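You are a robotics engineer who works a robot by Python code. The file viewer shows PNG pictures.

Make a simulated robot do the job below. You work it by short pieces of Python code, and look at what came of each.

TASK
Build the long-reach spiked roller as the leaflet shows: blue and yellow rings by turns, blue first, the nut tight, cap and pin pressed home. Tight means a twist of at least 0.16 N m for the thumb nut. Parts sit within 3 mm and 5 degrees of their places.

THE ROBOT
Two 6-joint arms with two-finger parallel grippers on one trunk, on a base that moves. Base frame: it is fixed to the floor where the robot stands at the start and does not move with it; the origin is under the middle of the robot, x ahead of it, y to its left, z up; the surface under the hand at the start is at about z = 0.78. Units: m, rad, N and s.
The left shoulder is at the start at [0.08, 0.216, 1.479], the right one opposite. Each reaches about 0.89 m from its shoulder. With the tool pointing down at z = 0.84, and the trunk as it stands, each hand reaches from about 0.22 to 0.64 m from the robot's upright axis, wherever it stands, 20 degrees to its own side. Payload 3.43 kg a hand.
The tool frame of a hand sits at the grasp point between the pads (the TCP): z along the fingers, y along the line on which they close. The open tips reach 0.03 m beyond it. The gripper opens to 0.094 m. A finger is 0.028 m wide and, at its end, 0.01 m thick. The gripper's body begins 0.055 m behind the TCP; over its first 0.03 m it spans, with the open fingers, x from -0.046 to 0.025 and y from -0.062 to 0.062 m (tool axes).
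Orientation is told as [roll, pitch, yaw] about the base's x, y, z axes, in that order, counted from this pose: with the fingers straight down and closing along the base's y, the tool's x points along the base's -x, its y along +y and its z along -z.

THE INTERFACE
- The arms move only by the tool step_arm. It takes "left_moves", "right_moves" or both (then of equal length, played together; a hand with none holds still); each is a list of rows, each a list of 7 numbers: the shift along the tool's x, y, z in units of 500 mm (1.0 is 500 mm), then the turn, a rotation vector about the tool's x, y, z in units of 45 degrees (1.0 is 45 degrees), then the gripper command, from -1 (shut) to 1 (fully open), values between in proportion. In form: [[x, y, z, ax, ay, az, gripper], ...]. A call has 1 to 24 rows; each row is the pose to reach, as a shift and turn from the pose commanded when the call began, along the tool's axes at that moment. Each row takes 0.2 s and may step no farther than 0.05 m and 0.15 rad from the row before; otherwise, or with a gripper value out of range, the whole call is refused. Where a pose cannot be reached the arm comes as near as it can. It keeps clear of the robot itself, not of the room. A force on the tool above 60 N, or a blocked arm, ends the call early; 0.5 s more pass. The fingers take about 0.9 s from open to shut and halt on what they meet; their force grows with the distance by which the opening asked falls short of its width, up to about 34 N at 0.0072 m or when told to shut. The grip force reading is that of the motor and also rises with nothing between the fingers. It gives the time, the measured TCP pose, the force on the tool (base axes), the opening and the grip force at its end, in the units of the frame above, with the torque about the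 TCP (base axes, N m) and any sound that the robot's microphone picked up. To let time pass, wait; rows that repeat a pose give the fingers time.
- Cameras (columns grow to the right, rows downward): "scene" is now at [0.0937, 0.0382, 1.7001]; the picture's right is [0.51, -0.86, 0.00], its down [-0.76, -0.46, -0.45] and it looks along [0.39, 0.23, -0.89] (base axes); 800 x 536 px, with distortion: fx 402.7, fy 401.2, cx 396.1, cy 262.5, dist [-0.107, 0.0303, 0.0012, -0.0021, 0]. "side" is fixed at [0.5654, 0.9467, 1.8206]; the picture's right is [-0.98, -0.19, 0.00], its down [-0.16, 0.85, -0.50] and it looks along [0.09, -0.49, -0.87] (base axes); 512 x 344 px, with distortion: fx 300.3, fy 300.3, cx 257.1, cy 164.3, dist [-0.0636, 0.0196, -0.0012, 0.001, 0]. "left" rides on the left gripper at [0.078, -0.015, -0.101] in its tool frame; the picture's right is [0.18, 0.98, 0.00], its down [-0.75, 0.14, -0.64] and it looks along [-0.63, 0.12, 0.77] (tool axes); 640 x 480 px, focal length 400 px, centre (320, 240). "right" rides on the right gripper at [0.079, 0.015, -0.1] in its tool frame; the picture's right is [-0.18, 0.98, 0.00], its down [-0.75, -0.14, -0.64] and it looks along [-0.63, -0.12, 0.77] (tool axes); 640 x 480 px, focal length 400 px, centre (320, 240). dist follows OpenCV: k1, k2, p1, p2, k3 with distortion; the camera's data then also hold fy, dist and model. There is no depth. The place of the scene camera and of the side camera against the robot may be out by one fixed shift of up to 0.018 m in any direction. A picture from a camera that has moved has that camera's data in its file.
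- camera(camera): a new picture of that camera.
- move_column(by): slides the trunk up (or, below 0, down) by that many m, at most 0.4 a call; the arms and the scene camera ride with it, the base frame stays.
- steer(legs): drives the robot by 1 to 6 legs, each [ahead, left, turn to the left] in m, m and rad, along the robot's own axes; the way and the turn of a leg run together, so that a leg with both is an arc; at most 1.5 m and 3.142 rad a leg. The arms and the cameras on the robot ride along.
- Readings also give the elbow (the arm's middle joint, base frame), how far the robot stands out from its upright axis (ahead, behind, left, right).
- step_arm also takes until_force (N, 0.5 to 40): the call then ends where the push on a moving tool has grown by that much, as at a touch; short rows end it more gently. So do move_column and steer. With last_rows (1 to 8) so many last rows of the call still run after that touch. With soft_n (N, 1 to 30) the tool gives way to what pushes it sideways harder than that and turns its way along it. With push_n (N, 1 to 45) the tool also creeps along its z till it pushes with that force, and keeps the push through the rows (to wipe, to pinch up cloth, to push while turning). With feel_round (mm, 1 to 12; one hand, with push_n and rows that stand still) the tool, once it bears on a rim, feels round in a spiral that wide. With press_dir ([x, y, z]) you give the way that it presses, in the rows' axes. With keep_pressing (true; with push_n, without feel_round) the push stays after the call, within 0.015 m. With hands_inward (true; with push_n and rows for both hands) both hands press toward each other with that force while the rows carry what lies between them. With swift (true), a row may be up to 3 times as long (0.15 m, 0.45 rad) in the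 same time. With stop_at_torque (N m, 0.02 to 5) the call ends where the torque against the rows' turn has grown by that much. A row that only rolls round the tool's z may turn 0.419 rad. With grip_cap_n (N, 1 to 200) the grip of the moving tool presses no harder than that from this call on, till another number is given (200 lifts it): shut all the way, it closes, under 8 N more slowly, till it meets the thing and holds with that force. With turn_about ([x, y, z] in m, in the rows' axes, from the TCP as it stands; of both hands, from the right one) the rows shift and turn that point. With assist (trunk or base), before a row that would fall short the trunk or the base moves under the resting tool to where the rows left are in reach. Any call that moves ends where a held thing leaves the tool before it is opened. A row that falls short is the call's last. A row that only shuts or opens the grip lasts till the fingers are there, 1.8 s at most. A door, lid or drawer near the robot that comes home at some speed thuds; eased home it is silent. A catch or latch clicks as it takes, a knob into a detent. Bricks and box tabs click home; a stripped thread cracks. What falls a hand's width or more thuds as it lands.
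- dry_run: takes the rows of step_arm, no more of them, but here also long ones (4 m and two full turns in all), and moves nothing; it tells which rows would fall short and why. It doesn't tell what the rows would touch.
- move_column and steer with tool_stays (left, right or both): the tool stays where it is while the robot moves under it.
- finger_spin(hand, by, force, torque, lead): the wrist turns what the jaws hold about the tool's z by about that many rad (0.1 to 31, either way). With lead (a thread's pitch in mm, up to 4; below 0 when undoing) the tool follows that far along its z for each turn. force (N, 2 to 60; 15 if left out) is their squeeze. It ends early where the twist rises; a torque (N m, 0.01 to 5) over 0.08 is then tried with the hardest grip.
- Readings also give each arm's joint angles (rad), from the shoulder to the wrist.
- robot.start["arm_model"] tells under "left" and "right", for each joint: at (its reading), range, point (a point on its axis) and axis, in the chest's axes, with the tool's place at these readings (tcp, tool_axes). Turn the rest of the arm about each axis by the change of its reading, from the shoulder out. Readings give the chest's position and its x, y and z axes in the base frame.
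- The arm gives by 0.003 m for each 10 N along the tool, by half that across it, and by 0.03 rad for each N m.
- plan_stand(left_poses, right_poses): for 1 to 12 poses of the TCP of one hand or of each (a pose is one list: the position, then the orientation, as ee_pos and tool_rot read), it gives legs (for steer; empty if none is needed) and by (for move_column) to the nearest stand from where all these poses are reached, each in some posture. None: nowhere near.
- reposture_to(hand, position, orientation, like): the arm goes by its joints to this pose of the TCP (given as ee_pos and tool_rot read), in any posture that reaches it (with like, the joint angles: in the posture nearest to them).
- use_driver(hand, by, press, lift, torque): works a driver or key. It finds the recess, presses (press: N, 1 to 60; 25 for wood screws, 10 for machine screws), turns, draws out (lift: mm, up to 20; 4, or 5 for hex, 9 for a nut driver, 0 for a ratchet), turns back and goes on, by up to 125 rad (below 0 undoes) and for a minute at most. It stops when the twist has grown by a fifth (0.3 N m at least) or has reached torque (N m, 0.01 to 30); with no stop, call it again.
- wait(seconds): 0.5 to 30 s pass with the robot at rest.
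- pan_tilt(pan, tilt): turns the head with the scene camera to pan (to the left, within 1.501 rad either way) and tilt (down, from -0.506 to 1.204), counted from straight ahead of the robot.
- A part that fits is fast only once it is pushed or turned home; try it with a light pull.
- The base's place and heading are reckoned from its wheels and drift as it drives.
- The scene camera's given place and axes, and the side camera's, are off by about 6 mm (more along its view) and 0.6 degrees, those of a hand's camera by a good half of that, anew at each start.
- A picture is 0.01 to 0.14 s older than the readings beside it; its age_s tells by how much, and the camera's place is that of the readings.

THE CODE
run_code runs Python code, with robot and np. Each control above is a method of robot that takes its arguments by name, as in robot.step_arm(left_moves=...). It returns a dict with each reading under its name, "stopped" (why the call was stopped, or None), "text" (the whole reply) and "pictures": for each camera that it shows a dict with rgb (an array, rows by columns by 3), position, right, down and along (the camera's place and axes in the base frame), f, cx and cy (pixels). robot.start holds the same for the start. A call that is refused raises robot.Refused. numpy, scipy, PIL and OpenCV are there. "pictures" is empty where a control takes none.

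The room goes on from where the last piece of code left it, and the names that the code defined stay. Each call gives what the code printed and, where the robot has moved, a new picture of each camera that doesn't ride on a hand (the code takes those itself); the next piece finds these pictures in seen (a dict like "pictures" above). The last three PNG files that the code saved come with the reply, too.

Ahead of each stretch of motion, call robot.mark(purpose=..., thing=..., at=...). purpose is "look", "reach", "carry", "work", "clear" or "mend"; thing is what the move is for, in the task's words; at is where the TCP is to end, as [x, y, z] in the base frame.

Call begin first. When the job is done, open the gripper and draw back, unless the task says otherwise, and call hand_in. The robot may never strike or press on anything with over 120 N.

Request:
begin()

```text
The code runs in /workdir/runs/start0.
time: 0.0
left_ee_pos: [0.345, 0.43, 0.9993]
left_tool_rot: [0.0, 0.0, -0.001]
left_wrist_force: [-0.4, -0.4, -0.8]
left_torque: [-0.03, 0.05, -0.02]
left_opening: 0.0941
left_finger_force: 0.1
left_joint angles: [0.679, -0.009, 0.0, 1.976, 0.0, -1.967, -0.679]
left_elbow: [0.1044, 0.2367, 1.1167]
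right_ee_pos: [0.5575, 0.1056, 1.1314]
right_tool_rot: [0.002, -0.001, 0.002]
right_wrist_force: [-0.7, 0.8, 0.6]
right_torque: [0.02, 0.02, 0.02]
right_opening: 0.0942
right_finger_force: 0.1
right_joint angles: [-0.592, 0.738, 0.0, 1.267, 0.0, -2.007, 0.592]
right_elbow: [0.3054, -0.0636, 1.2351]
trunk travel left (down, up): [-0.811, 0.029]
robot x, y, heading: [0.0002, 0.0001, 0.0]
stands out: [0.611, 0.332, 0.492, 0.312]
chest position: [-0.0002, 0.001, 1.4795]
chest axes: [[1.0, 0.0, -0.0002], [0.0, 1.0, -0.0001], [0.0002, 0.0001, 1.0]]
head pan, tilt: [0.541, 1.101]
at 0 s; pictures: scene, side
```

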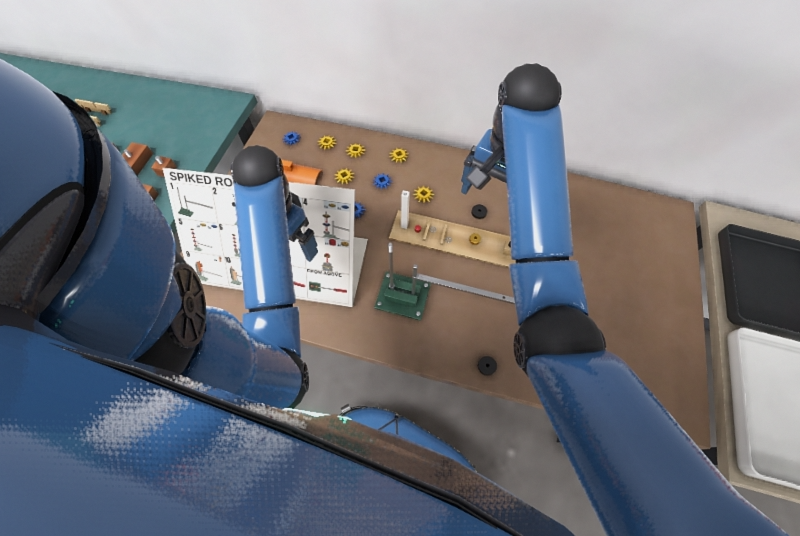

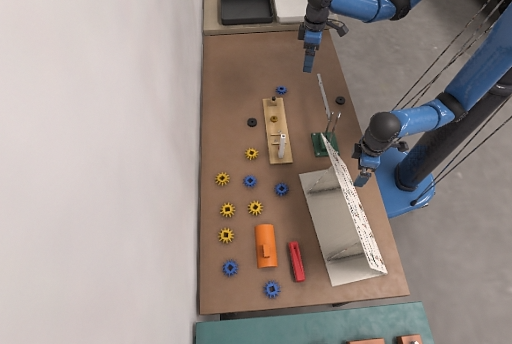

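```python
from PIL import Image
import cv2, json
print(robot.start.keys())
for c in ['scene','side','left','right']:
    r = robot.camera(camera=c)
    p = r['pictures'][c]
    print(c, {k:(v if k!='rgb' else v.shape) for k,v in p.items()})
    Image.fromarray(p['rgb']).save(f'{c}0.png')
print(robot.start['arm_model'])
```

```text
dict_keys(['stopped', 'text', 'time', 'left_ee_pos', 'left_tool_rot', 'left_wrist_force', 'left_torque', 'left_opening', 'left_finger_force', 'left_joint angles', 'left_elbow', 'right_ee_pos', 'right_tool_rot', 'right_wrist_force', 'right_torque', 'right_opening', 'right_finger_force', 'right_joint angles', 'right_elbow', 'trunk travel left (down, up)', 'robot x, y, heading', 'stands out', 'chest position', 'chest axes', 'head pan, tilt', 'pictures', 'arm_model'])
scene {'position': array([0.0937, 0.0382, 1.7001]), 'right': array([ 0.5143, -0.8576,  0.    ]), 'down': array([-0.7647, -0.4586, -0.4526]), 'along': array([ 0.3881,  0.2328, -0.8917]), 'f': 402.7, 'cx': 396.1, 'cy': 262.5, 'fy': 401.2, 'dist': array([-0.107 ,  0.0303,  0.0012, -0.0021,  0.    ]), 'model': 'radial', 'age_s': 0.027, 'rgb': (536, 800, 3)}
side {'position': array([0.5654, 0.9467, 1.8206]), 'right': array([-0.982 , -0.1888,  0.    ]), 'down': array([-0.1636,  0.8512, -0.4987]), 'along': array([ 0.0942, -0.4897, -0.8668]), 'f': 300.3, 'cx': 257.1, 'cy': 164.3, 'fy': 300.3, 'dist': array([-0.0636,  0.0196, -0.0012,  0.001 ,  0.    ]), 'model': 'radial', 'age_s': 0.023, 'rgb': (344, 512, 3)}
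left {'position': array([0.2682, 0.4147, 1.1016]), 'right': array([-0.1841,  0.9829,  0.0022]), 'down': array([0.7524, 0.1395, 0.6437]), 'along': array([ 0.6325,  0.1202, -0.7652]), 'f': 400.5, 'cx': 320.0, 'cy': 240.0, 'age_s': 0.047, 'rgb': (480, 640, 3)}
right {'position': array([0.4795, 0.1196, 1.2324]), 'right': array([ 0.1841,  0.9829, -0.001 ]), 'down': array([ 0.7541, -0.1407,  0.6414]), 'along': array([ 0.6304, -0.1189, -0.7672]), 'f': 400.5, 'cx': 320.0, 'cy': 240.0, 'age_s': 0.04, 'rgb': (480, 640, 3)}
{'left': {'at': [0.67946, -0.00942, 0.0, 1.97659, 0.00035, -1.96664, -0.67876], 'range': [[-1.8675, 1.8675], [-1.15192, 2.16421], [0.0, 0.0], [0.03491, 2.56563], [-2.86234, 2.86234], [-2.00713, 2.00713], [-3.00197, 3.00197]], 'point': [[0.0797, 0.2154, 0.1021], [0.0797, 0.2155, 0.0003], [0.0789, 0.2148, -0.1085], [0.1059, 0.2366, -0.3625], [0.1899, 0.3045, -0.3574], [0.3449, 0.4296, -0.274], [0.3449, 0.4297, -0.344]], 'axis': [[-0.0002, -0.0001, 1.0], [0.6283, -0.7779, 0.0], [0.0, 0.0, 0.0], [0.6283, -0.7779, 0.0], [-0.7176, -0.5796, -0.3863], [0.6282, -0.778, 0.0004], [-0.0009, -0.0002, 1.0]], 'slides': [False, False, False, False, False, False, False], 'tcp': [0.3451, 0.4297, -0.479], 'tool_axes': [[-1.0, -0.0006, -0.0009], [-0.0006, 1.0, 0.0002], [0.0009, 0.0002, -1.0]]}, 'right': {'at': [-0.59184, 0.73862, 0.0, 1.26763, -0.00017, -2.00643, 0.59149], 'range': [[-1.8675, 1.8675], [-1.15192, 2.16421], [0.0, 0.0], [0.03491, 2.56563], [-2.86234, 2.86234], [-2.00713, 2.00713], [-3.00197, 3.00197]], 'point': [[0.0797, -0.2158, 0.1021], [0.0797, -0.2158, 0.0002], [0.1405, -0.175, -0.0802], [0.305, -0.0644, -0.2428], [0.3944, -0.0043, -0.2334], [0.5569, 0.1049, -0.1423], [0.5569, 0.1049, -0.2123]], 'axis': [[0.0002, 0.0001, -1.0], [0.5578, -0.83, 0.0], [0.0, 0.0, 0.0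], [0.5578, -0.83, 0.0], [0.7524, 0.5057, 0.4221], [0.5578, -0.83, 0.0002], [0.0003, 0.0, -1.0]], 'slides': [False, False, False, False, False, False, False], 'tcp': [0.5569, 0.1049, -0.3473], 'tool_axes': [[-1.0, -0.0002, -0.0003], [-0.0002, 1.0, 0.0], [0.0003, 0.0, -1.0]]}}
at 0 s; pictures: side0.png, left0.png, right0.png
```

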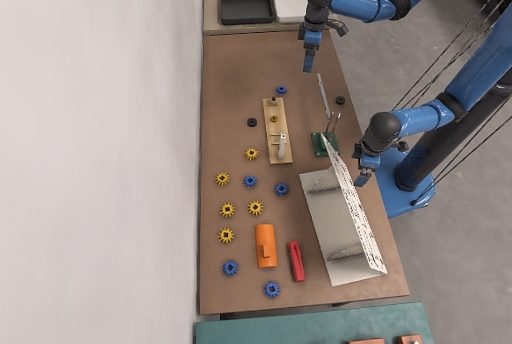

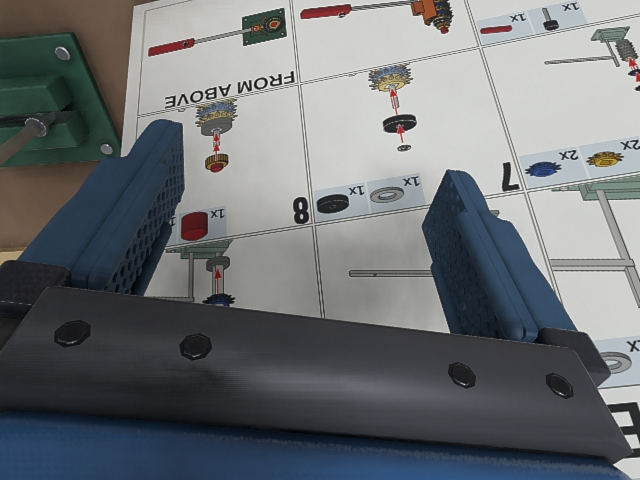

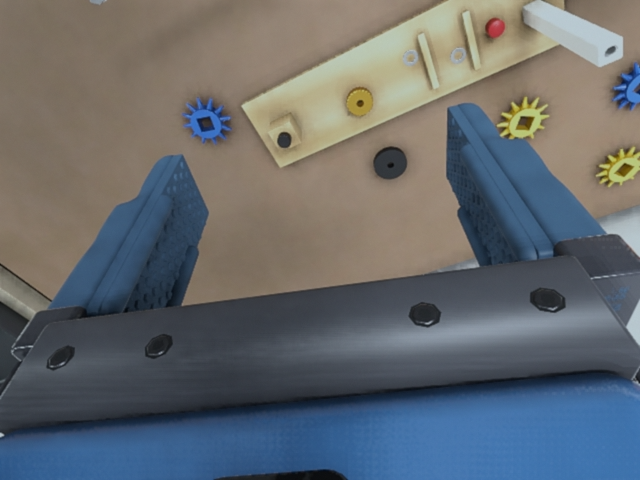

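```python
def cam(c):
    return robot.camera(camera=c)['pictures'][c]
def crop(p, box, s, name, rot=0):
    im = Image.fromarray(p['rgb']).crop(box)
    im = im.resize((int(im.width*s), int(im.height*s)), Image.LANCZOS)
    if rot: im = im.rotate(rot, expand=True)
    im.save(name)
S0=cam('scene'); D0=cam('side'); L0=cam('left'); R0=cam('right')
crop(S0,(150,110,400,330),5,'a.png')
crop(S0,(350,150,560,390),5,'b.png')
crop(D0,(190,50,410,320),5,'c.png')
```

```text
at 0 s; pictures: a.png, b.png, c.png
```

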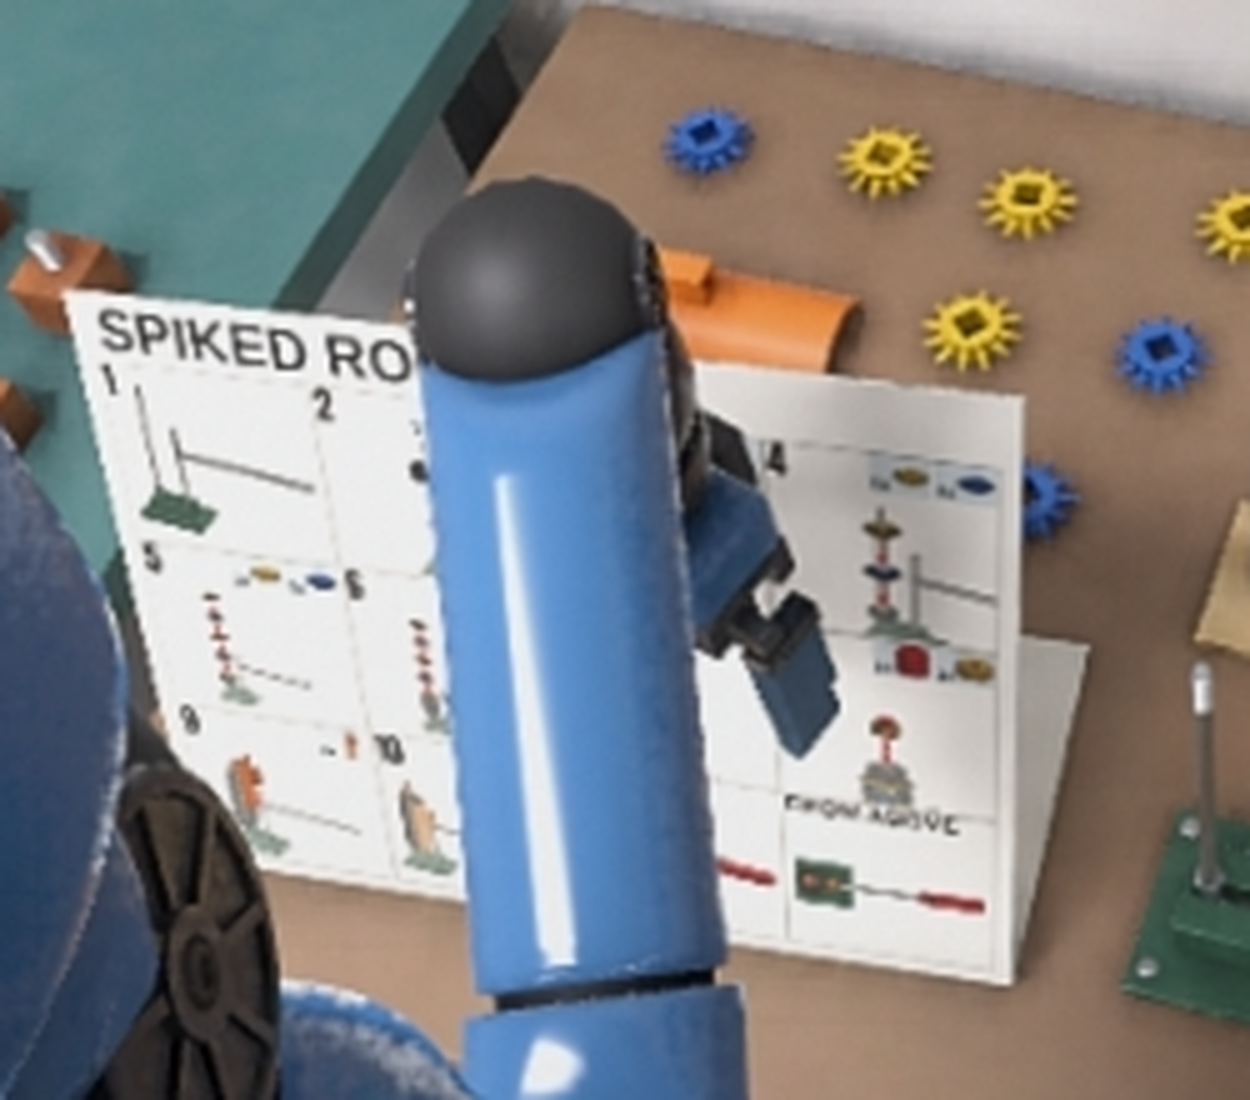

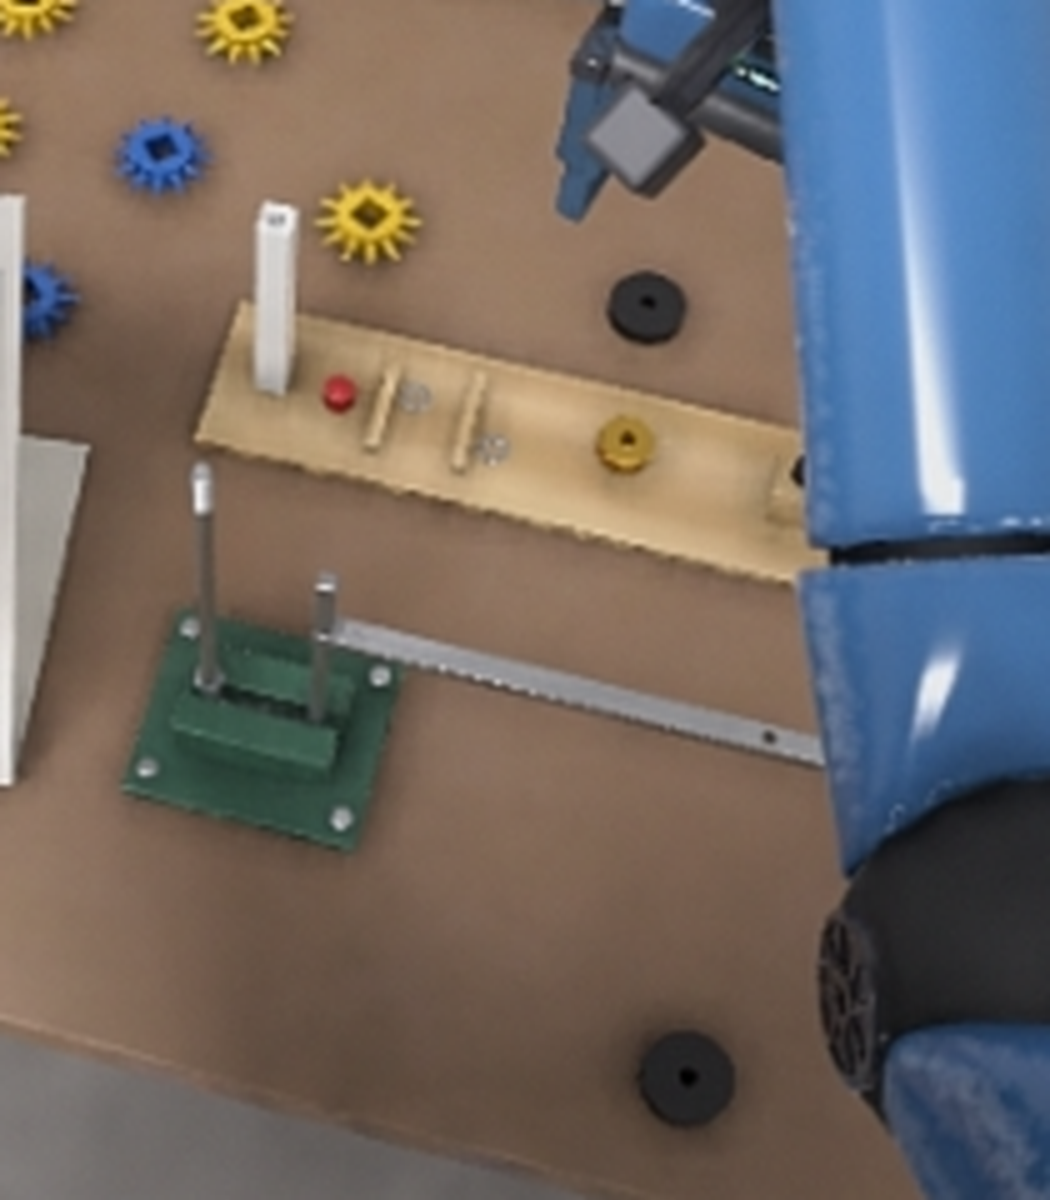

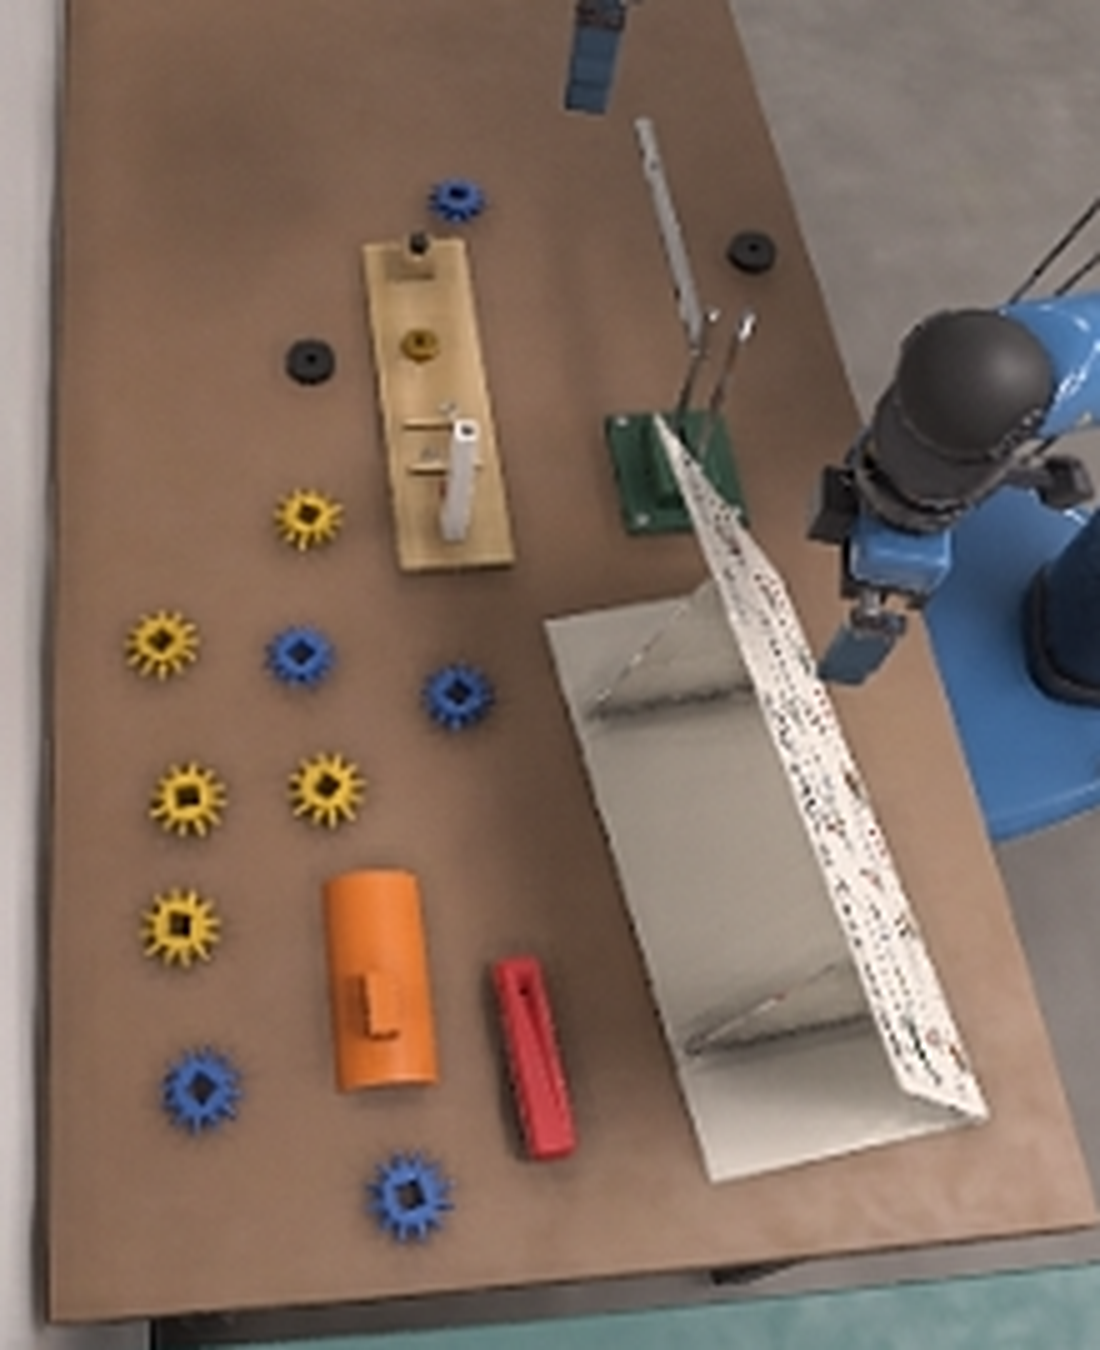

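```python
from scipy.spatial.transform import Rotation as Rot
np.set_printoptions(precision=4, suppress=True)
RB = np.diag([-1.,1.,-1.])
def rpy2R(rpy): return Rot.from_euler('xyz', rpy).as_matrix() @ RB
def R2rpy(R): return Rot.from_matrix(R @ RB).as_euler('xyz')
def Kd(p):
    K=np.array([[p['f'],0,p['cx']],[0,p.get('fy',p['f']),p['cy']],[0,0,1.]])
    return K, np.array(p.get('dist',np.zeros(5)),float)
def camR(p): return np.stack([p['right'],p['down'],p['along']],1)
def ray(p,uv):
    K,d=Kd(p)
    n=cv2.undistortPointsIter(np.array([[uv]],float),K,d,None,None,(3,50,1e-9))[0,0]
    v=camR(p)@np.array([n[0],n[1],1.]); return np.array(p['position'],float), v/np.linalg.norm(v)
def onz(p,uv,z):
    o,v=ray(p,uv); return o+v*(z-o[2])/v[2]
def proj(p,X):
    K,d=Kd(p); X=np.atleast_2d(X).astype(float)
    Xc=(X-p['position'])@camR(p)
    uv,_=cv2.projectPoints(Xc,np.zeros(3),np.zeros(3),K,d); return uv[:,0].squeeze()
def tri(obs):
    A=np.zeros((3,3));b=np.zeros(3);rs=[ray(p,uv) for p,uv in obs]
    for o,v in rs:
        M=np.eye(3)-np.outer(v,v);A+=M;b+=M@o
    X=np.linalg.solve(A,b)
    return X,[np.linalg.norm((np.eye(3)-np.outer(v,v))@(X-o)) for o,v in rs]
def a_(u,v): return (150+u/5-0.5,110+v/5-0.5)
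def b_(u,v): return (350+u/5-0.5,150+v/5-0.5)
def c_(u,v): return (190+u/5-0.5,50+v/5-0.5)
pts={'leafTL':(a_(68,293),c_(903,1090)),'leafTR':(a_(1025,398),c_(657,413)),'leafbackR':(a_(1090,647),c_(545,622)),
'B_far':(a_(708,140),c_(203,1090)),'Y1':(a_(885,160),c_(181,927)),'Y2':(a_(1028,200),c_(188,799)),'Y3':(a_(972,328),c_(328,790)),
'Y4':(b_(243,22),c_(162,643)),'B2':(b_(162,153),c_(301,655)),'Y5':(b_(369,218),c_(309,517)),'blk1':(b_(647,302),c_(311,359)),'blk2':(b_(688,1077),c_(752,250)),
'nut':(b_(627,438),c_(420,341)),'sleevetop':(b_(277,216),c_(466,430)),'axletop':(b_(202,468),c_(749,318)),'posttop':(b_(326,578),c_(713,315))}
for k,(s,d) in pts.items(): print(k,*tri([(S0,s),(D0,d)]))
print(onz(S0,a_(1013,983),0.78), onz(D0,c_(988,1118),0.78))
crop(L0,(0,0,640,480),2,'a.png',180)
crop(R0,(150,0,640,220),3,'b.png',180)
```

```text
leafTL [0.3154 0.7517 1.0521] [np.float64(0.0004165742963179819), np.float64(0.000416574296317959)]
leafTR [0.4734 0.362  1.0551] [np.float64(0.00041518222833820576), np.float64(0.0004151822283381504)]
leafbackR [0.5111 0.3759 0.7893] [np.float64(0.0001257258413923358), np.float64(0.00012572584139248526)]
B_far [0.6912 0.7713 0.7946] [np.float64(0.0009294729110359509), np.float64(0.0009294729110356526)]
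Y1 [0.7316 0.6664 0.7953] [np.float64(0.0009383451264299445), np.float64(0.0009383451264299654)]
Y2 [0.7486 0.5733 0.7957] [np.float64(0.00046219153919462296), np.float64(0.0004621915391948127)]
Y3 [0.6506 0.5467 0.7957] [np.float64(0.001053122258963177), np.float64(0.0010531222589633578)]
Y4 [0.798  0.4539 0.7974] [np.float64(0.00036627709382279375), np.float64(0.0003662770938229666)]
B2 [0.6911 0.4433 0.7963] [np.float64(0.00015327110792255277), np.float64(0.0001532711079226255)]
Y5 [0.7101 0.3207 0.7975] [np.float64(0.0007283856073494872), np.float64(0.000728385607349554)]
blk1 [0.7398 0.1638 0.7974] [np.float64(0.00036696212787984796), np.float64(0.00036696212787984856)]
blk2 [ 0.3716 -0.0361  0.7942] [np.float64(0.0009559959028592772), np.float64(0.000955995902859531)]
nut [0.6503 0.1347 0.8071] [np.float64(0.0002450613056765079), np.float64(0.00024506130567655035)]
sleevetop [0.5935 0.3138 0.9383] [np.float64(0.00010260948356124299), np.float64(0.0001026094835612305)]
axletop [0.4159 0.2466 1.0258] [np.float64(0.0012380857224841705), np.float64(0.0012380857224841206)]
posttop [0.4292 0.1948 0.9631] [np.float64(0.0002565865169627612), np.float64(0.00025658651696265183)]
[0.3368 0.3088 0.78  ] [0.1702 0.691  0.78  ]
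at 0 s; pictures: a.png, b.png
```

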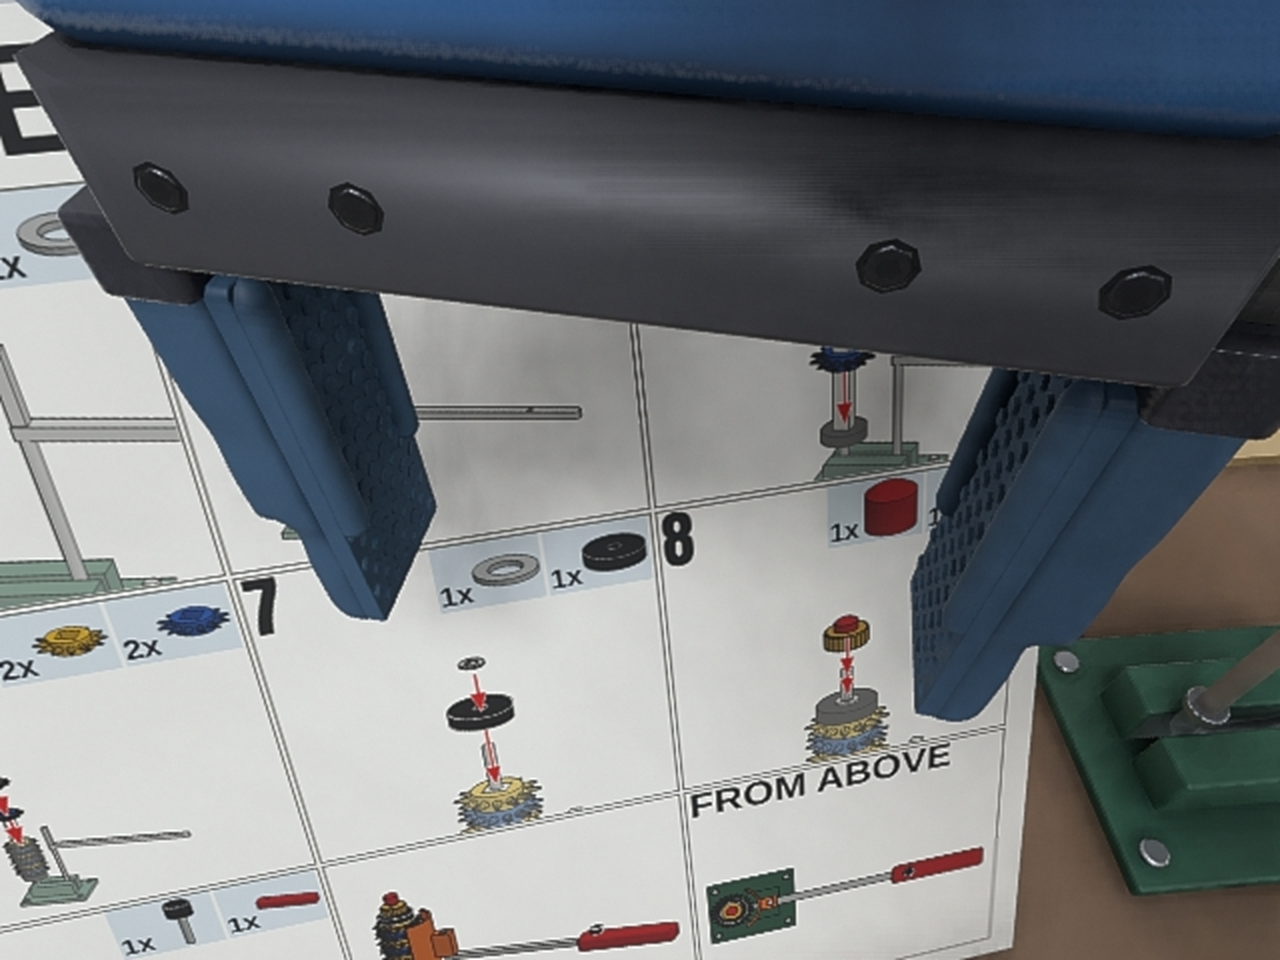

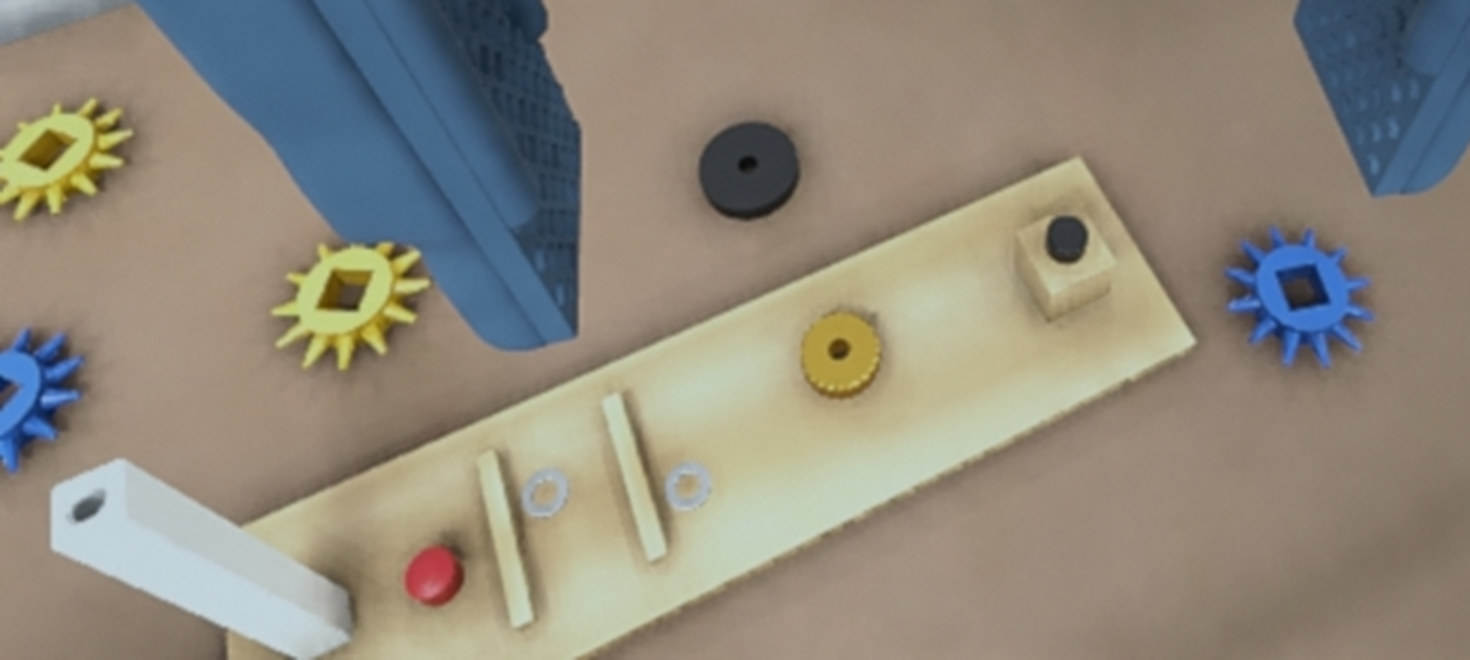

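```python
from scipy.optimize import least_squares
AM=robot.start['arm_model']
ST=dict(robot.start)
def upd(r):
    for k,v in r.items():
        if k not in('pictures',): ST[k]=v
    return r
def pose(h): return np.array(ST[h+'_ee_pos'],float), rpy2R(ST[h+'_tool_rot'])
def chest(): return np.array(ST['chest position'],float), np.array(ST['chest axes'],float).T
def rod(a,t):
    K=np.array([[0,-a[2],a[1]],[a[2],0,-a[0]],[-a[1],a[0],0]]); return np.eye(3)+np.sin(t)*K+(1-np.cos(t))*K@K
JI=[0,1,3,4,5,6]
_M={h:dict(at=np.array(AM[h]['at']),pt=np.array(AM[h]['point']),ax=np.array([np.array(a)/max(np.linalg.norm(a),1e-9) for a in AM[h]['axis']]),tcp=np.array(AM[h]['tcp']),R=np.array(AM[h]['tool_axes']).T,rng=np.array(AM[h]['range'])) for h in('left','right')}
def fk(h,q):
    m=_M[h];R=np.eye(3);t=np.zeros(3);P=[];A=[]
    for i in JI:
        P.append(R@m['pt'][i]+t);A.append(R@m['ax'][i])
        Ri=rod(m['ax'][i],q[i]-m['at'][i]); t=t+R@(m['pt'][i]-Ri@m['pt'][i]); R=R@Ri
    return R@m['tcp']+t,R@m['R'],np.array(P),np.array(A)
def ik(h,p,R,q0,ch=None,it=60):
    c,C=ch if ch is not None else chest()
    pc=C.T@(p-c);Rc=C.T@R;q=np.array(q0,float);rg=_M[h]['rng']
    for k in range(it):
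        t,Rt,P,A=fk(h,q)
        e=np.r_[pc-t,0.3*Rot.from_matrix(Rc@Rt.T).as_rotvec()]
        if np.linalg.norm(e)<2e-5:break
        J=np.r_[np.cross(A,t-P).T,0.3*A.T]
        dq=J.T@np.linalg.solve(J@J.T+1e-4*np.eye(6),e); dq*=min(1,0.4/max(1e-9,abs(dq).max()))
        q[JI]+=dq;q=np.clip(q,rg[:,0],rg[:,1])
    return q,np.linalg.norm(e),(P@C.T+c)
for h in('left','right'):
    t,R,P,A=fk(h,ST[h+'_joint angles']);print(t,np.linalg.norm(P[2]-P[1]),np.linalg.norm(P[4]-P[2]),np.linalg.norm(t-P[4]))
ZT=0.783
print('table corners side',[onz(D0,uv,ZT) for uv in [(199.5,314),(409.5,294),(203,36),(326,30),(352,96),(383,199)]])
print('table scene',[onz(S0,uv,ZT) for uv in [(266,111),(694,203),(709,447),(300,340),(420,372),(540,405)]])
print('base',[onz(D0,uv,0.15) for uv in [(388,218),(415,209),(430,200),(437,190)]],[onz(S0,uv,0.15) for uv in [(345,411),(375,405),(410,416),(440,437),(470,465)]])
for k,uv in dict(B3=c_(458,695),B4=c_(410,1197),B5=c_(457,198),sh0=c_(372,875),sh1=c_(387,1083),h0=c_(517,960),h1=c_(552,1152)).items(): print(k,onz(D0,uv,0.797))
crop(D0,(330,0,512,344),4,'a.png')
```

```text
[ 0.3452  0.4297 -0.479 ] 0.3643562679576131 0.31969086921767115 0.20500012194527203
[ 0.5565  0.1048 -0.3478] 0.3643227278114831 0.3197129184072712 0.20499999999999952
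table corners side [array([0.7537, 0.9282, 0.783 ]), array([0.0988, 0.7463, 0.783 ]), array([ 1.114, -0.365,  0.783]), array([ 0.4685, -0.5416,  0.783 ]), array([ 0.3158, -0.0803,  0.783 ]), array([0.1829, 0.4195, 0.783 ])]
table scene [array([0.7524, 0.9274, 0.783 ]), array([ 1.1172, -0.3765,  0.783 ]), array([ 0.4568, -0.5524,  0.783 ]), array([0.2018, 0.3656, 0.783 ]), array([0.282 , 0.0881, 0.783 ]), array([ 0.3526, -0.1788,  0.783 ])]
base [array([-0.0785,  0.2162,  0.15  ]), array([-0.2422,  0.1288,  0.15  ]), array([-0.3387,  0.0516,  0.15  ]), array([-0.3892, -0.0262,  0.15  ])] [array([0.1447, 0.2875, 0.15  ]), array([0.2202, 0.2046, 0.15  ]), array([0.2527, 0.0737, 0.15  ]), array([ 0.2444, -0.0562,  0.15  ]), array([ 0.2151, -0.1932,  0.15  ])]
B3 [0.5682 0.4545 0.797 ]
B4 [0.5445 0.8123 0.797 ]
B5 [ 0.6444 -0.0452  0.797 ]
sh0 [0.6067 0.6051 0.797 ]
sh1 [0.5714 0.7445 0.797 ]
h0 [0.4978 0.6463 0.797 ]
h1 [0.4584 0.7679 0.797 ]
at 0 s; pictures: a.png
```

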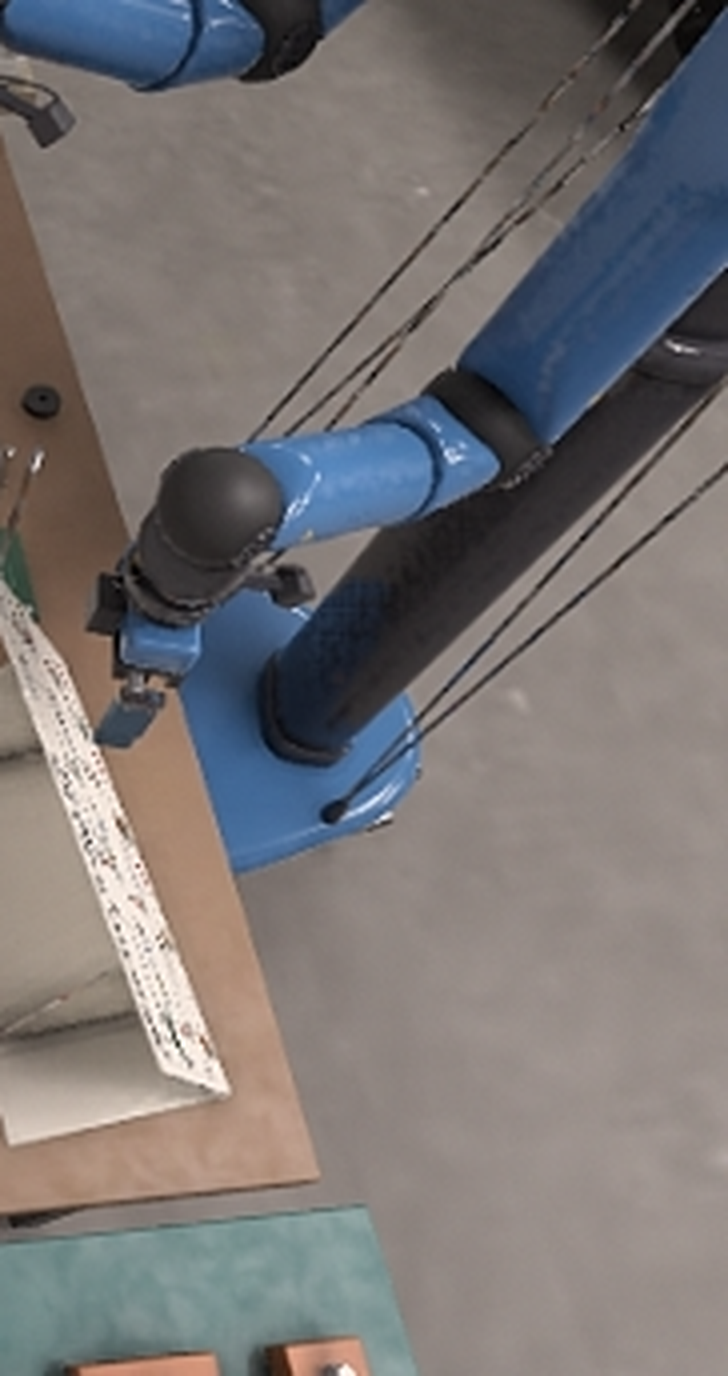

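```python
BL=np.array([0.170,0.691,0.783]);BR=np.array([0.337,0.309,0.783]);TL=np.array([0.315,0.752,1.052]);TR=np.array([0.473,0.362,1.055])
def leaf(s,t): return (1-t)*((1-s)*BL+s*BR)+t*((1-s)*TL+s*TR)
HC={}
for h,p in(('left',L0),('right',R0)):
    P,R=pose(h); HC[h]=(R.T@(p['position']-P),R.T@camR(p)); print(h,HC[h])
def simcam(h,P,R):
    c,C=HC[h];Cw=R@C
    return dict(position=P+R@c,right=Cw[:,0],down=Cw[:,1],along=Cw[:,2],f=400.5,cx=320.,cy=240.)
def Rtool(yaw,tilt=0,roll=0):
    # yaw: heading of the side opposite to the camera; tilt>0: fingers point forward (away from camera side); degrees
    return Rot.from_euler('z',yaw,degrees=True).as_matrix()@Rot.from_euler('y',-tilt,degrees=True).as_matrix()@Rot.from_euler('x',roll,degrees=True).as_matrix()@RB
def showleaf(P,R):
    p=simcam('left',P,R);im=L0['rgb'].copy()
    for s in np.linspace(0.01,0.99,5):
        a=proj(p,[leaf(s,0.02),leaf(s,0.88)]).astype(int);cv2.line(im,tuple(a[0]),tuple(a[1]),(255,0,0),2)
    for t in np.linspace(0.02,0.88,4):
        a=proj(p,[leaf(0.01,t),leaf(0.99,t)]).astype(int);cv2.line(im,tuple(a[0]),tuple(a[1]),(255,0,0),2)
    return im[::-1,::-1]
ims=[]
for P,R in[(np.array([0.21,0.51,1.05]),Rtool(22,22)),(np.array([0.17,0.50,1.04]),Rtool(22,27)),(np.array([0.19,0.50,1.08]),Rtool(22,22)),(np.array([0.17,0.47,1.05]),Rtool(28,28))]:
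    q,e,J=ik('left',P,R,ST['left_joint angles']);print(q,e,J[2],J[4]);ims.append(showleaf(P,R))
Image.fromarray(np.vstack([np.hstack(ims[:2]),np.hstack(ims[2:])])).save('a.png')
```

```text
left (array([ 0.0768, -0.0154, -0.1023]), array([[ 0.1851, -0.7523, -0.6324],
       [ 0.9827,  0.1403,  0.1208],
       [-0.0022, -0.6437,  0.7652]]))
right (array([ 0.0779,  0.0144, -0.101 ]), array([[-0.1861, -0.7545, -0.6294],
       [ 0.9825, -0.1409, -0.1217],
       [ 0.0032, -0.6409,  0.7676]]))
[ 1.3505 -0.1659  0.      2.2508  0.3259 -1.8448 -0.8396] 9.164171368814012e-07 [0.0744 0.1936 1.1162] [0.1388 0.4812 1.2401]
[ 1.5539 -0.2501  0.      2.2657  0.4431 -1.7962 -1.0212] 1.806854708456437e-05 [0.0786 0.1626 1.1194] [0.0837 0.4651 1.2227]
[ 1.4178 -0.1632  0.      2.3526  0.3556 -1.9623 -0.8592] 1.9861787924577555e-06 [0.0761 0.1943 1.1161] [0.1188 0.4712 1.2701]
[ 1.5442 -0.3631  0.      2.3786  0.4275 -1.7428 -0.9228] 1.8734370385752442e-07 [0.077  0.1223 1.1278] [0.085  0.4248 1.231 ]
at 0 s; pictures: a.png
```

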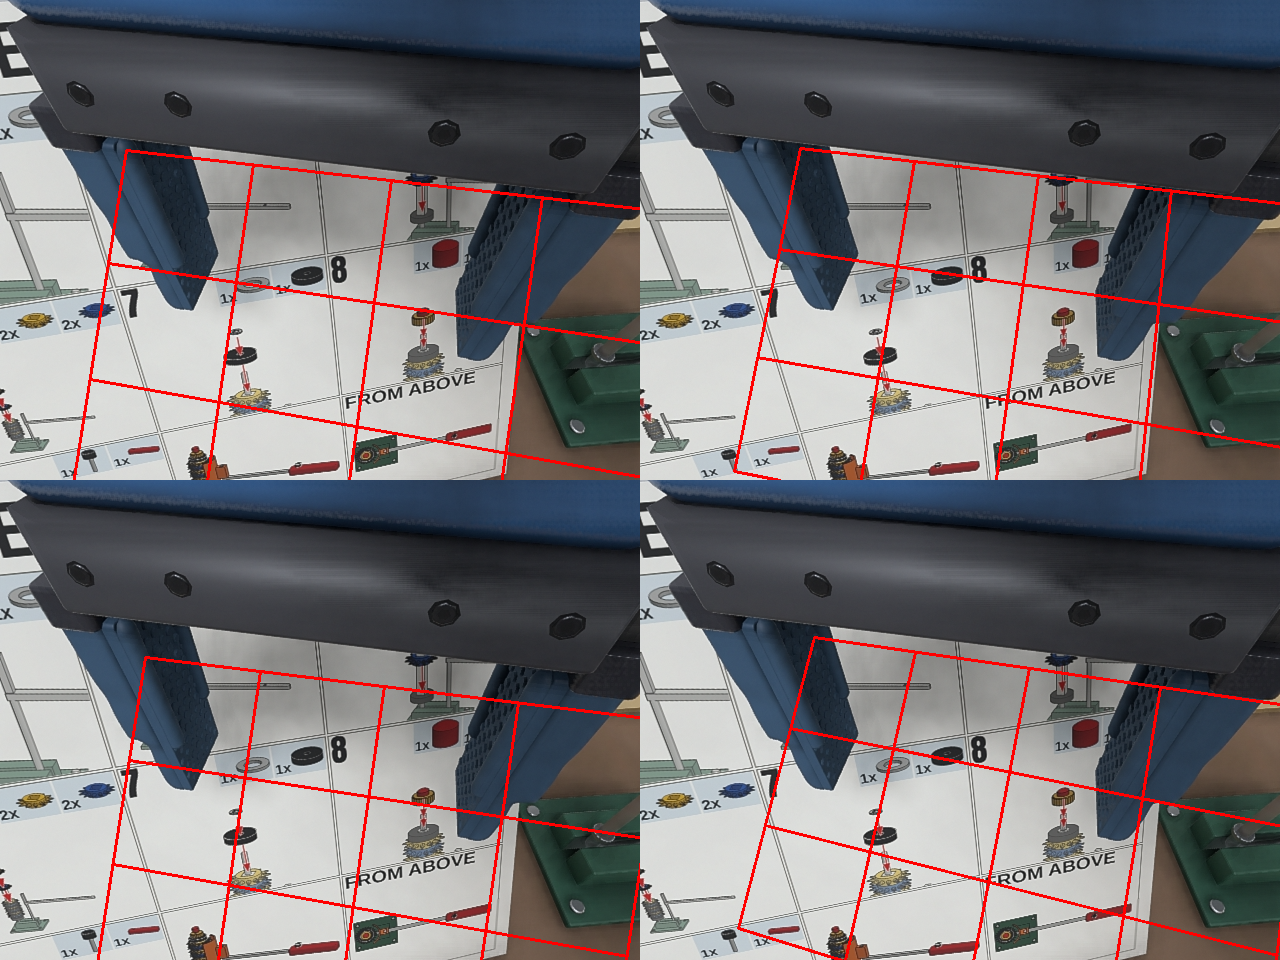

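```python
from scipy.spatial.transform import Slerp
GR={'left':1.0,'right':1.0}
def g_of(w): return float(np.clip(2*w/0.094-1,-1,1))
def path(h,wps,n=None,ds=0.042,da=0.125,ease=True,blend=0.04,start=None):
    """wps: list of (P,R,grip or None); returns absolute poses per row, corners rounded"""
    P0,R0=start if start is not None else pose(h)
    Ps=[P0];Rs=[R0];Gs=[GR[h]]
    for w in wps:
        Ps.append(np.array(w[0],float));Rs.append(w[1] if w[1] is not None else Rs[-1]);Gs.append(w[2] if len(w)>2 and w[2] is not None else Gs[-1])
    L=[max(np.linalg.norm(Ps[i+1]-Ps[i])/ds,Rot.from_matrix(Rs[i].T@Rs[i+1]).magnitude()/da,1e-3) for i in range(len(wps))]
    T=np.r_[0,np.cumsum(L)];Ps=np.array(Ps);sl=Slerp(T,Rot.from_matrix(np.array(Rs)))
    if n is None: n=int(np.ceil(T[-1]+(1.5 if ease else 0)))
    x=np.arange(1,n+1)/n
    if ease and n>2:
        v=np.ones(n);v[0]=0.6;v[-1]=0.4
        if n>4: v[-2]=0.8
        x=np.cumsum(v)/v.sum()
    out=[]
    for t in np.minimum(x*T[-1],T[-1]):
        w=min(blend/ds,t,T[-1]-t)
        tt=np.linspace(t-w,t+w,9)
        P=np.array([np.interp(tt,T,Ps[:,k]).mean() for k in range(3)])
        out.append((P,sl(t).as_matrix(),float(np.interp(t,T,Gs))))
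    return out
def rows_of(h,ps,ref=None):
    P0,R0=ref if ref is not None else pose(h)
    return [[*map(float,R0.T@(P-P0)/0.5),*map(float,Rot.from_matrix(R0.T@R).as_rotvec()/(np.pi/4)),g] for P,R,g in ps]
def brief(r,hs=('left','right')):
    print('t',r['time'],'stopped:',r['stopped'])
    for h in hs: print(' ',h,r[h+'_ee_pos'],np.degrees(r[h+'_tool_rot']).round(1),'F',r[h+'_wrist_force'],'T',r[h+'_torque'],'open',r[h+'_opening'],'ff',r[h+'_finger_force'])
    known=('time','left_','right_','trunk','robot x','stands','chest','head')
    ex=[l for l in r['text'].split('\n') if l.strip() and not l.startswith(known)]
    if ex: print('  >>',ex)
def run(d,quiet=False,**kw):
    n=max(len(v) for v in d.values())
    d={h:list(v)+[v[-1]]*(n-len(v)) for h,v in d.items()}
    k=int(np.ceil(n/24));cuts=np.linspace(0,n,k+1).round().astype(int)
    for i in range(k):
        a={h+'_moves':rows_of(h,v[cuts[i]:cuts[i+1]]) for h,v in d.items()}
        r=upd(robot.step_arm(**a,**kw))
        for h,v in d.items(): GR[h]=v[cuts[i+1]-1][2]
        if r['stopped']: break
    if not quiet: brief(r,tuple(d))
    return r
def dry(h,ps):
    r=robot.dry_run(**{h+'_moves':rows_of(h,ps)[:24]}); return r['text']
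Pl=np.array([0.175,0.515,1.045]);Rl=Rtool(20,25)
ps=path('left',[(Pl,Rl,None)])
t=dry('left',ps);print(len(ps),t)
```

```text
7 every row is in reach
at 0 s; pictures: scene, side
```

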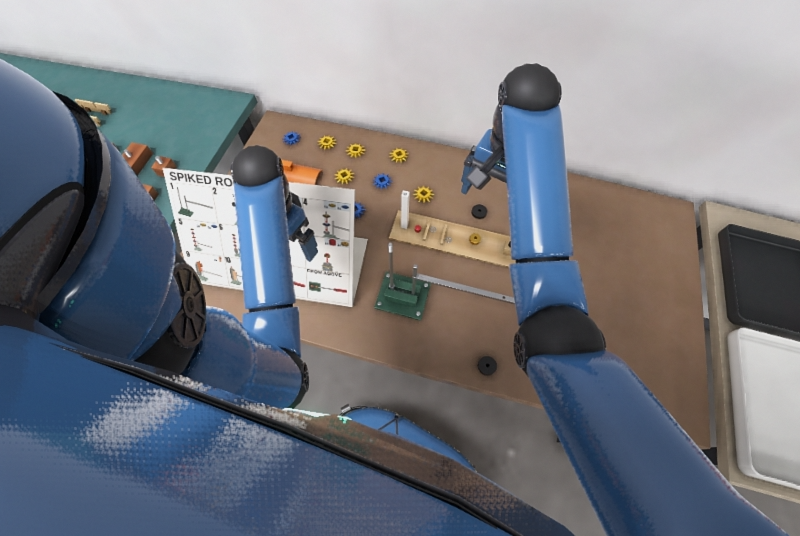

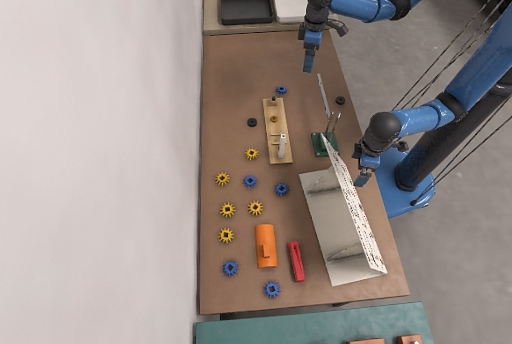

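```python
robot.mark(purpose='look',thing='leaflet',at=Pl.tolist())
r=run({'left':ps})
print(r['pictures'].keys())
def avgcam(c,n=4):
    ps_=[cam(c) for i in range(n)];p=dict(ps_[-1]);p['rgb']=np.mean([q['rgb'] for q in ps_],0).round().astype(np.uint8);return p
L1=avgcam('left')
crop(L1,(0,0,640,320),2.4,'a.png',180)
```

```text
t 1.9 stopped: None
  left [0.1744, 0.5148, 1.0467] [ -0.1 -25.1  20.1] F [-0.4, -1.0, 0.4] T [0.0, -0.02, -0.01] open 0.0941 ff 0.1
  >> ["left joints allow a turn about the tool's z of: [1.92, -4.014]"]
dict_keys([])
at 2 s; pictures: scene, side, a.png
```

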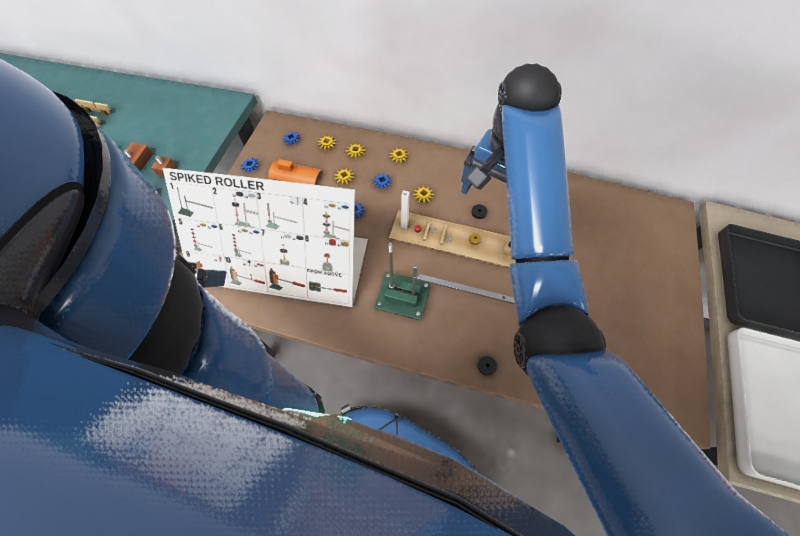

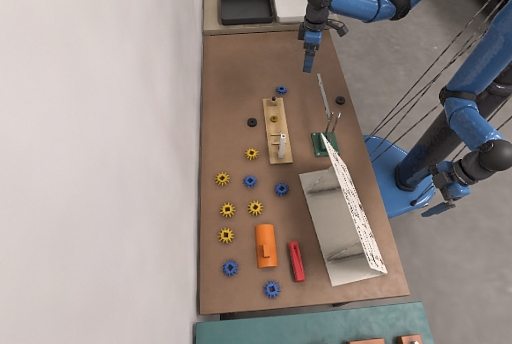

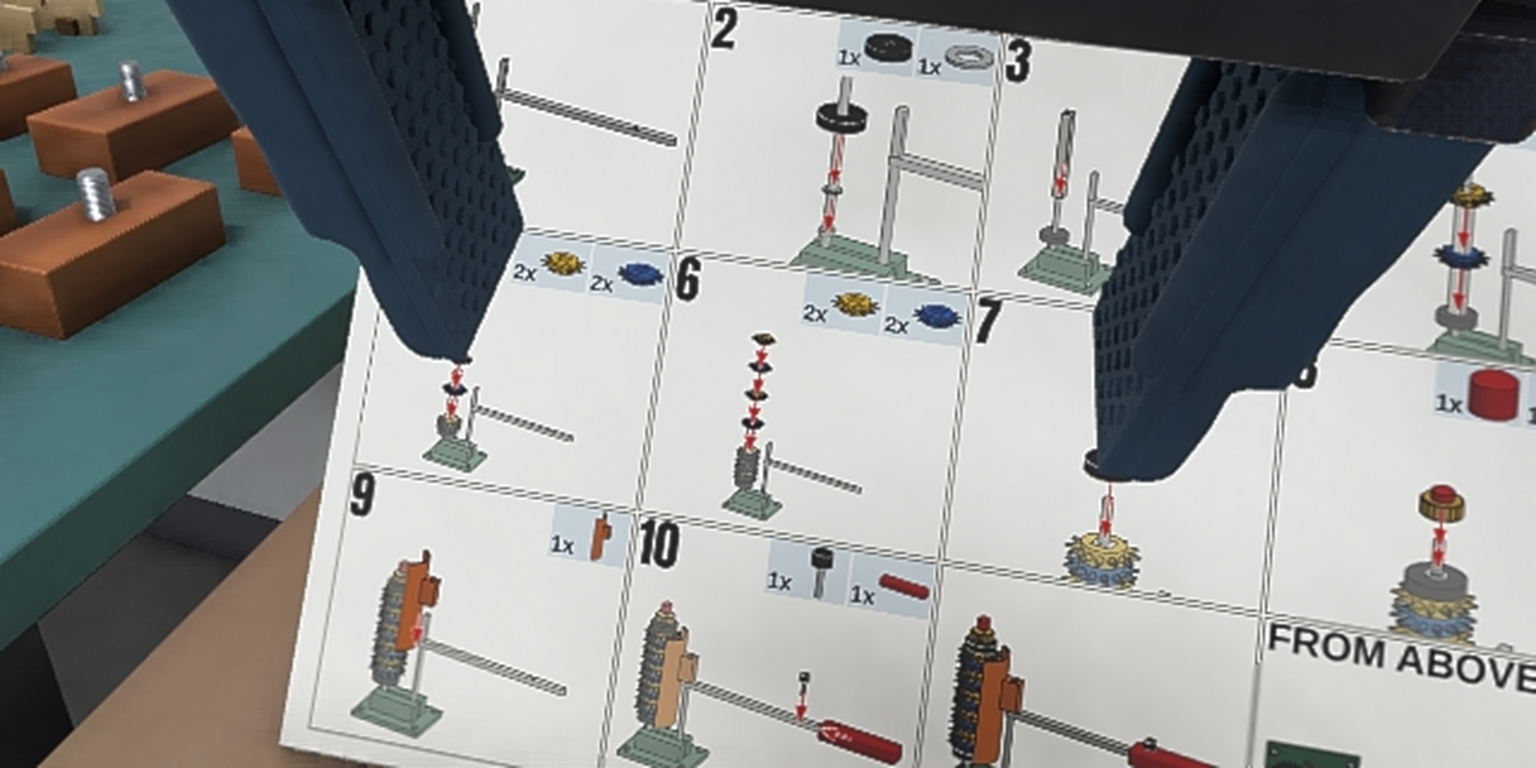

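```python
L1=avgcam('left',10)
def cropr(p,box,s,name):
    im=Image.fromarray(p['rgb']).rotate(180).crop(box); im.resize((int(im.width*s),int(im.height*s)),Image.BICUBIC).save(name)
cropr(L1,(290,160,490,290),7,'a.png')
cropr(L1,(130,360,400,480),5.6,'b.png')
cropr(L0,(140,400,520,480),4,'c.png')
```

```text
at 2 s; pictures: a.png, b.png, c.png
```

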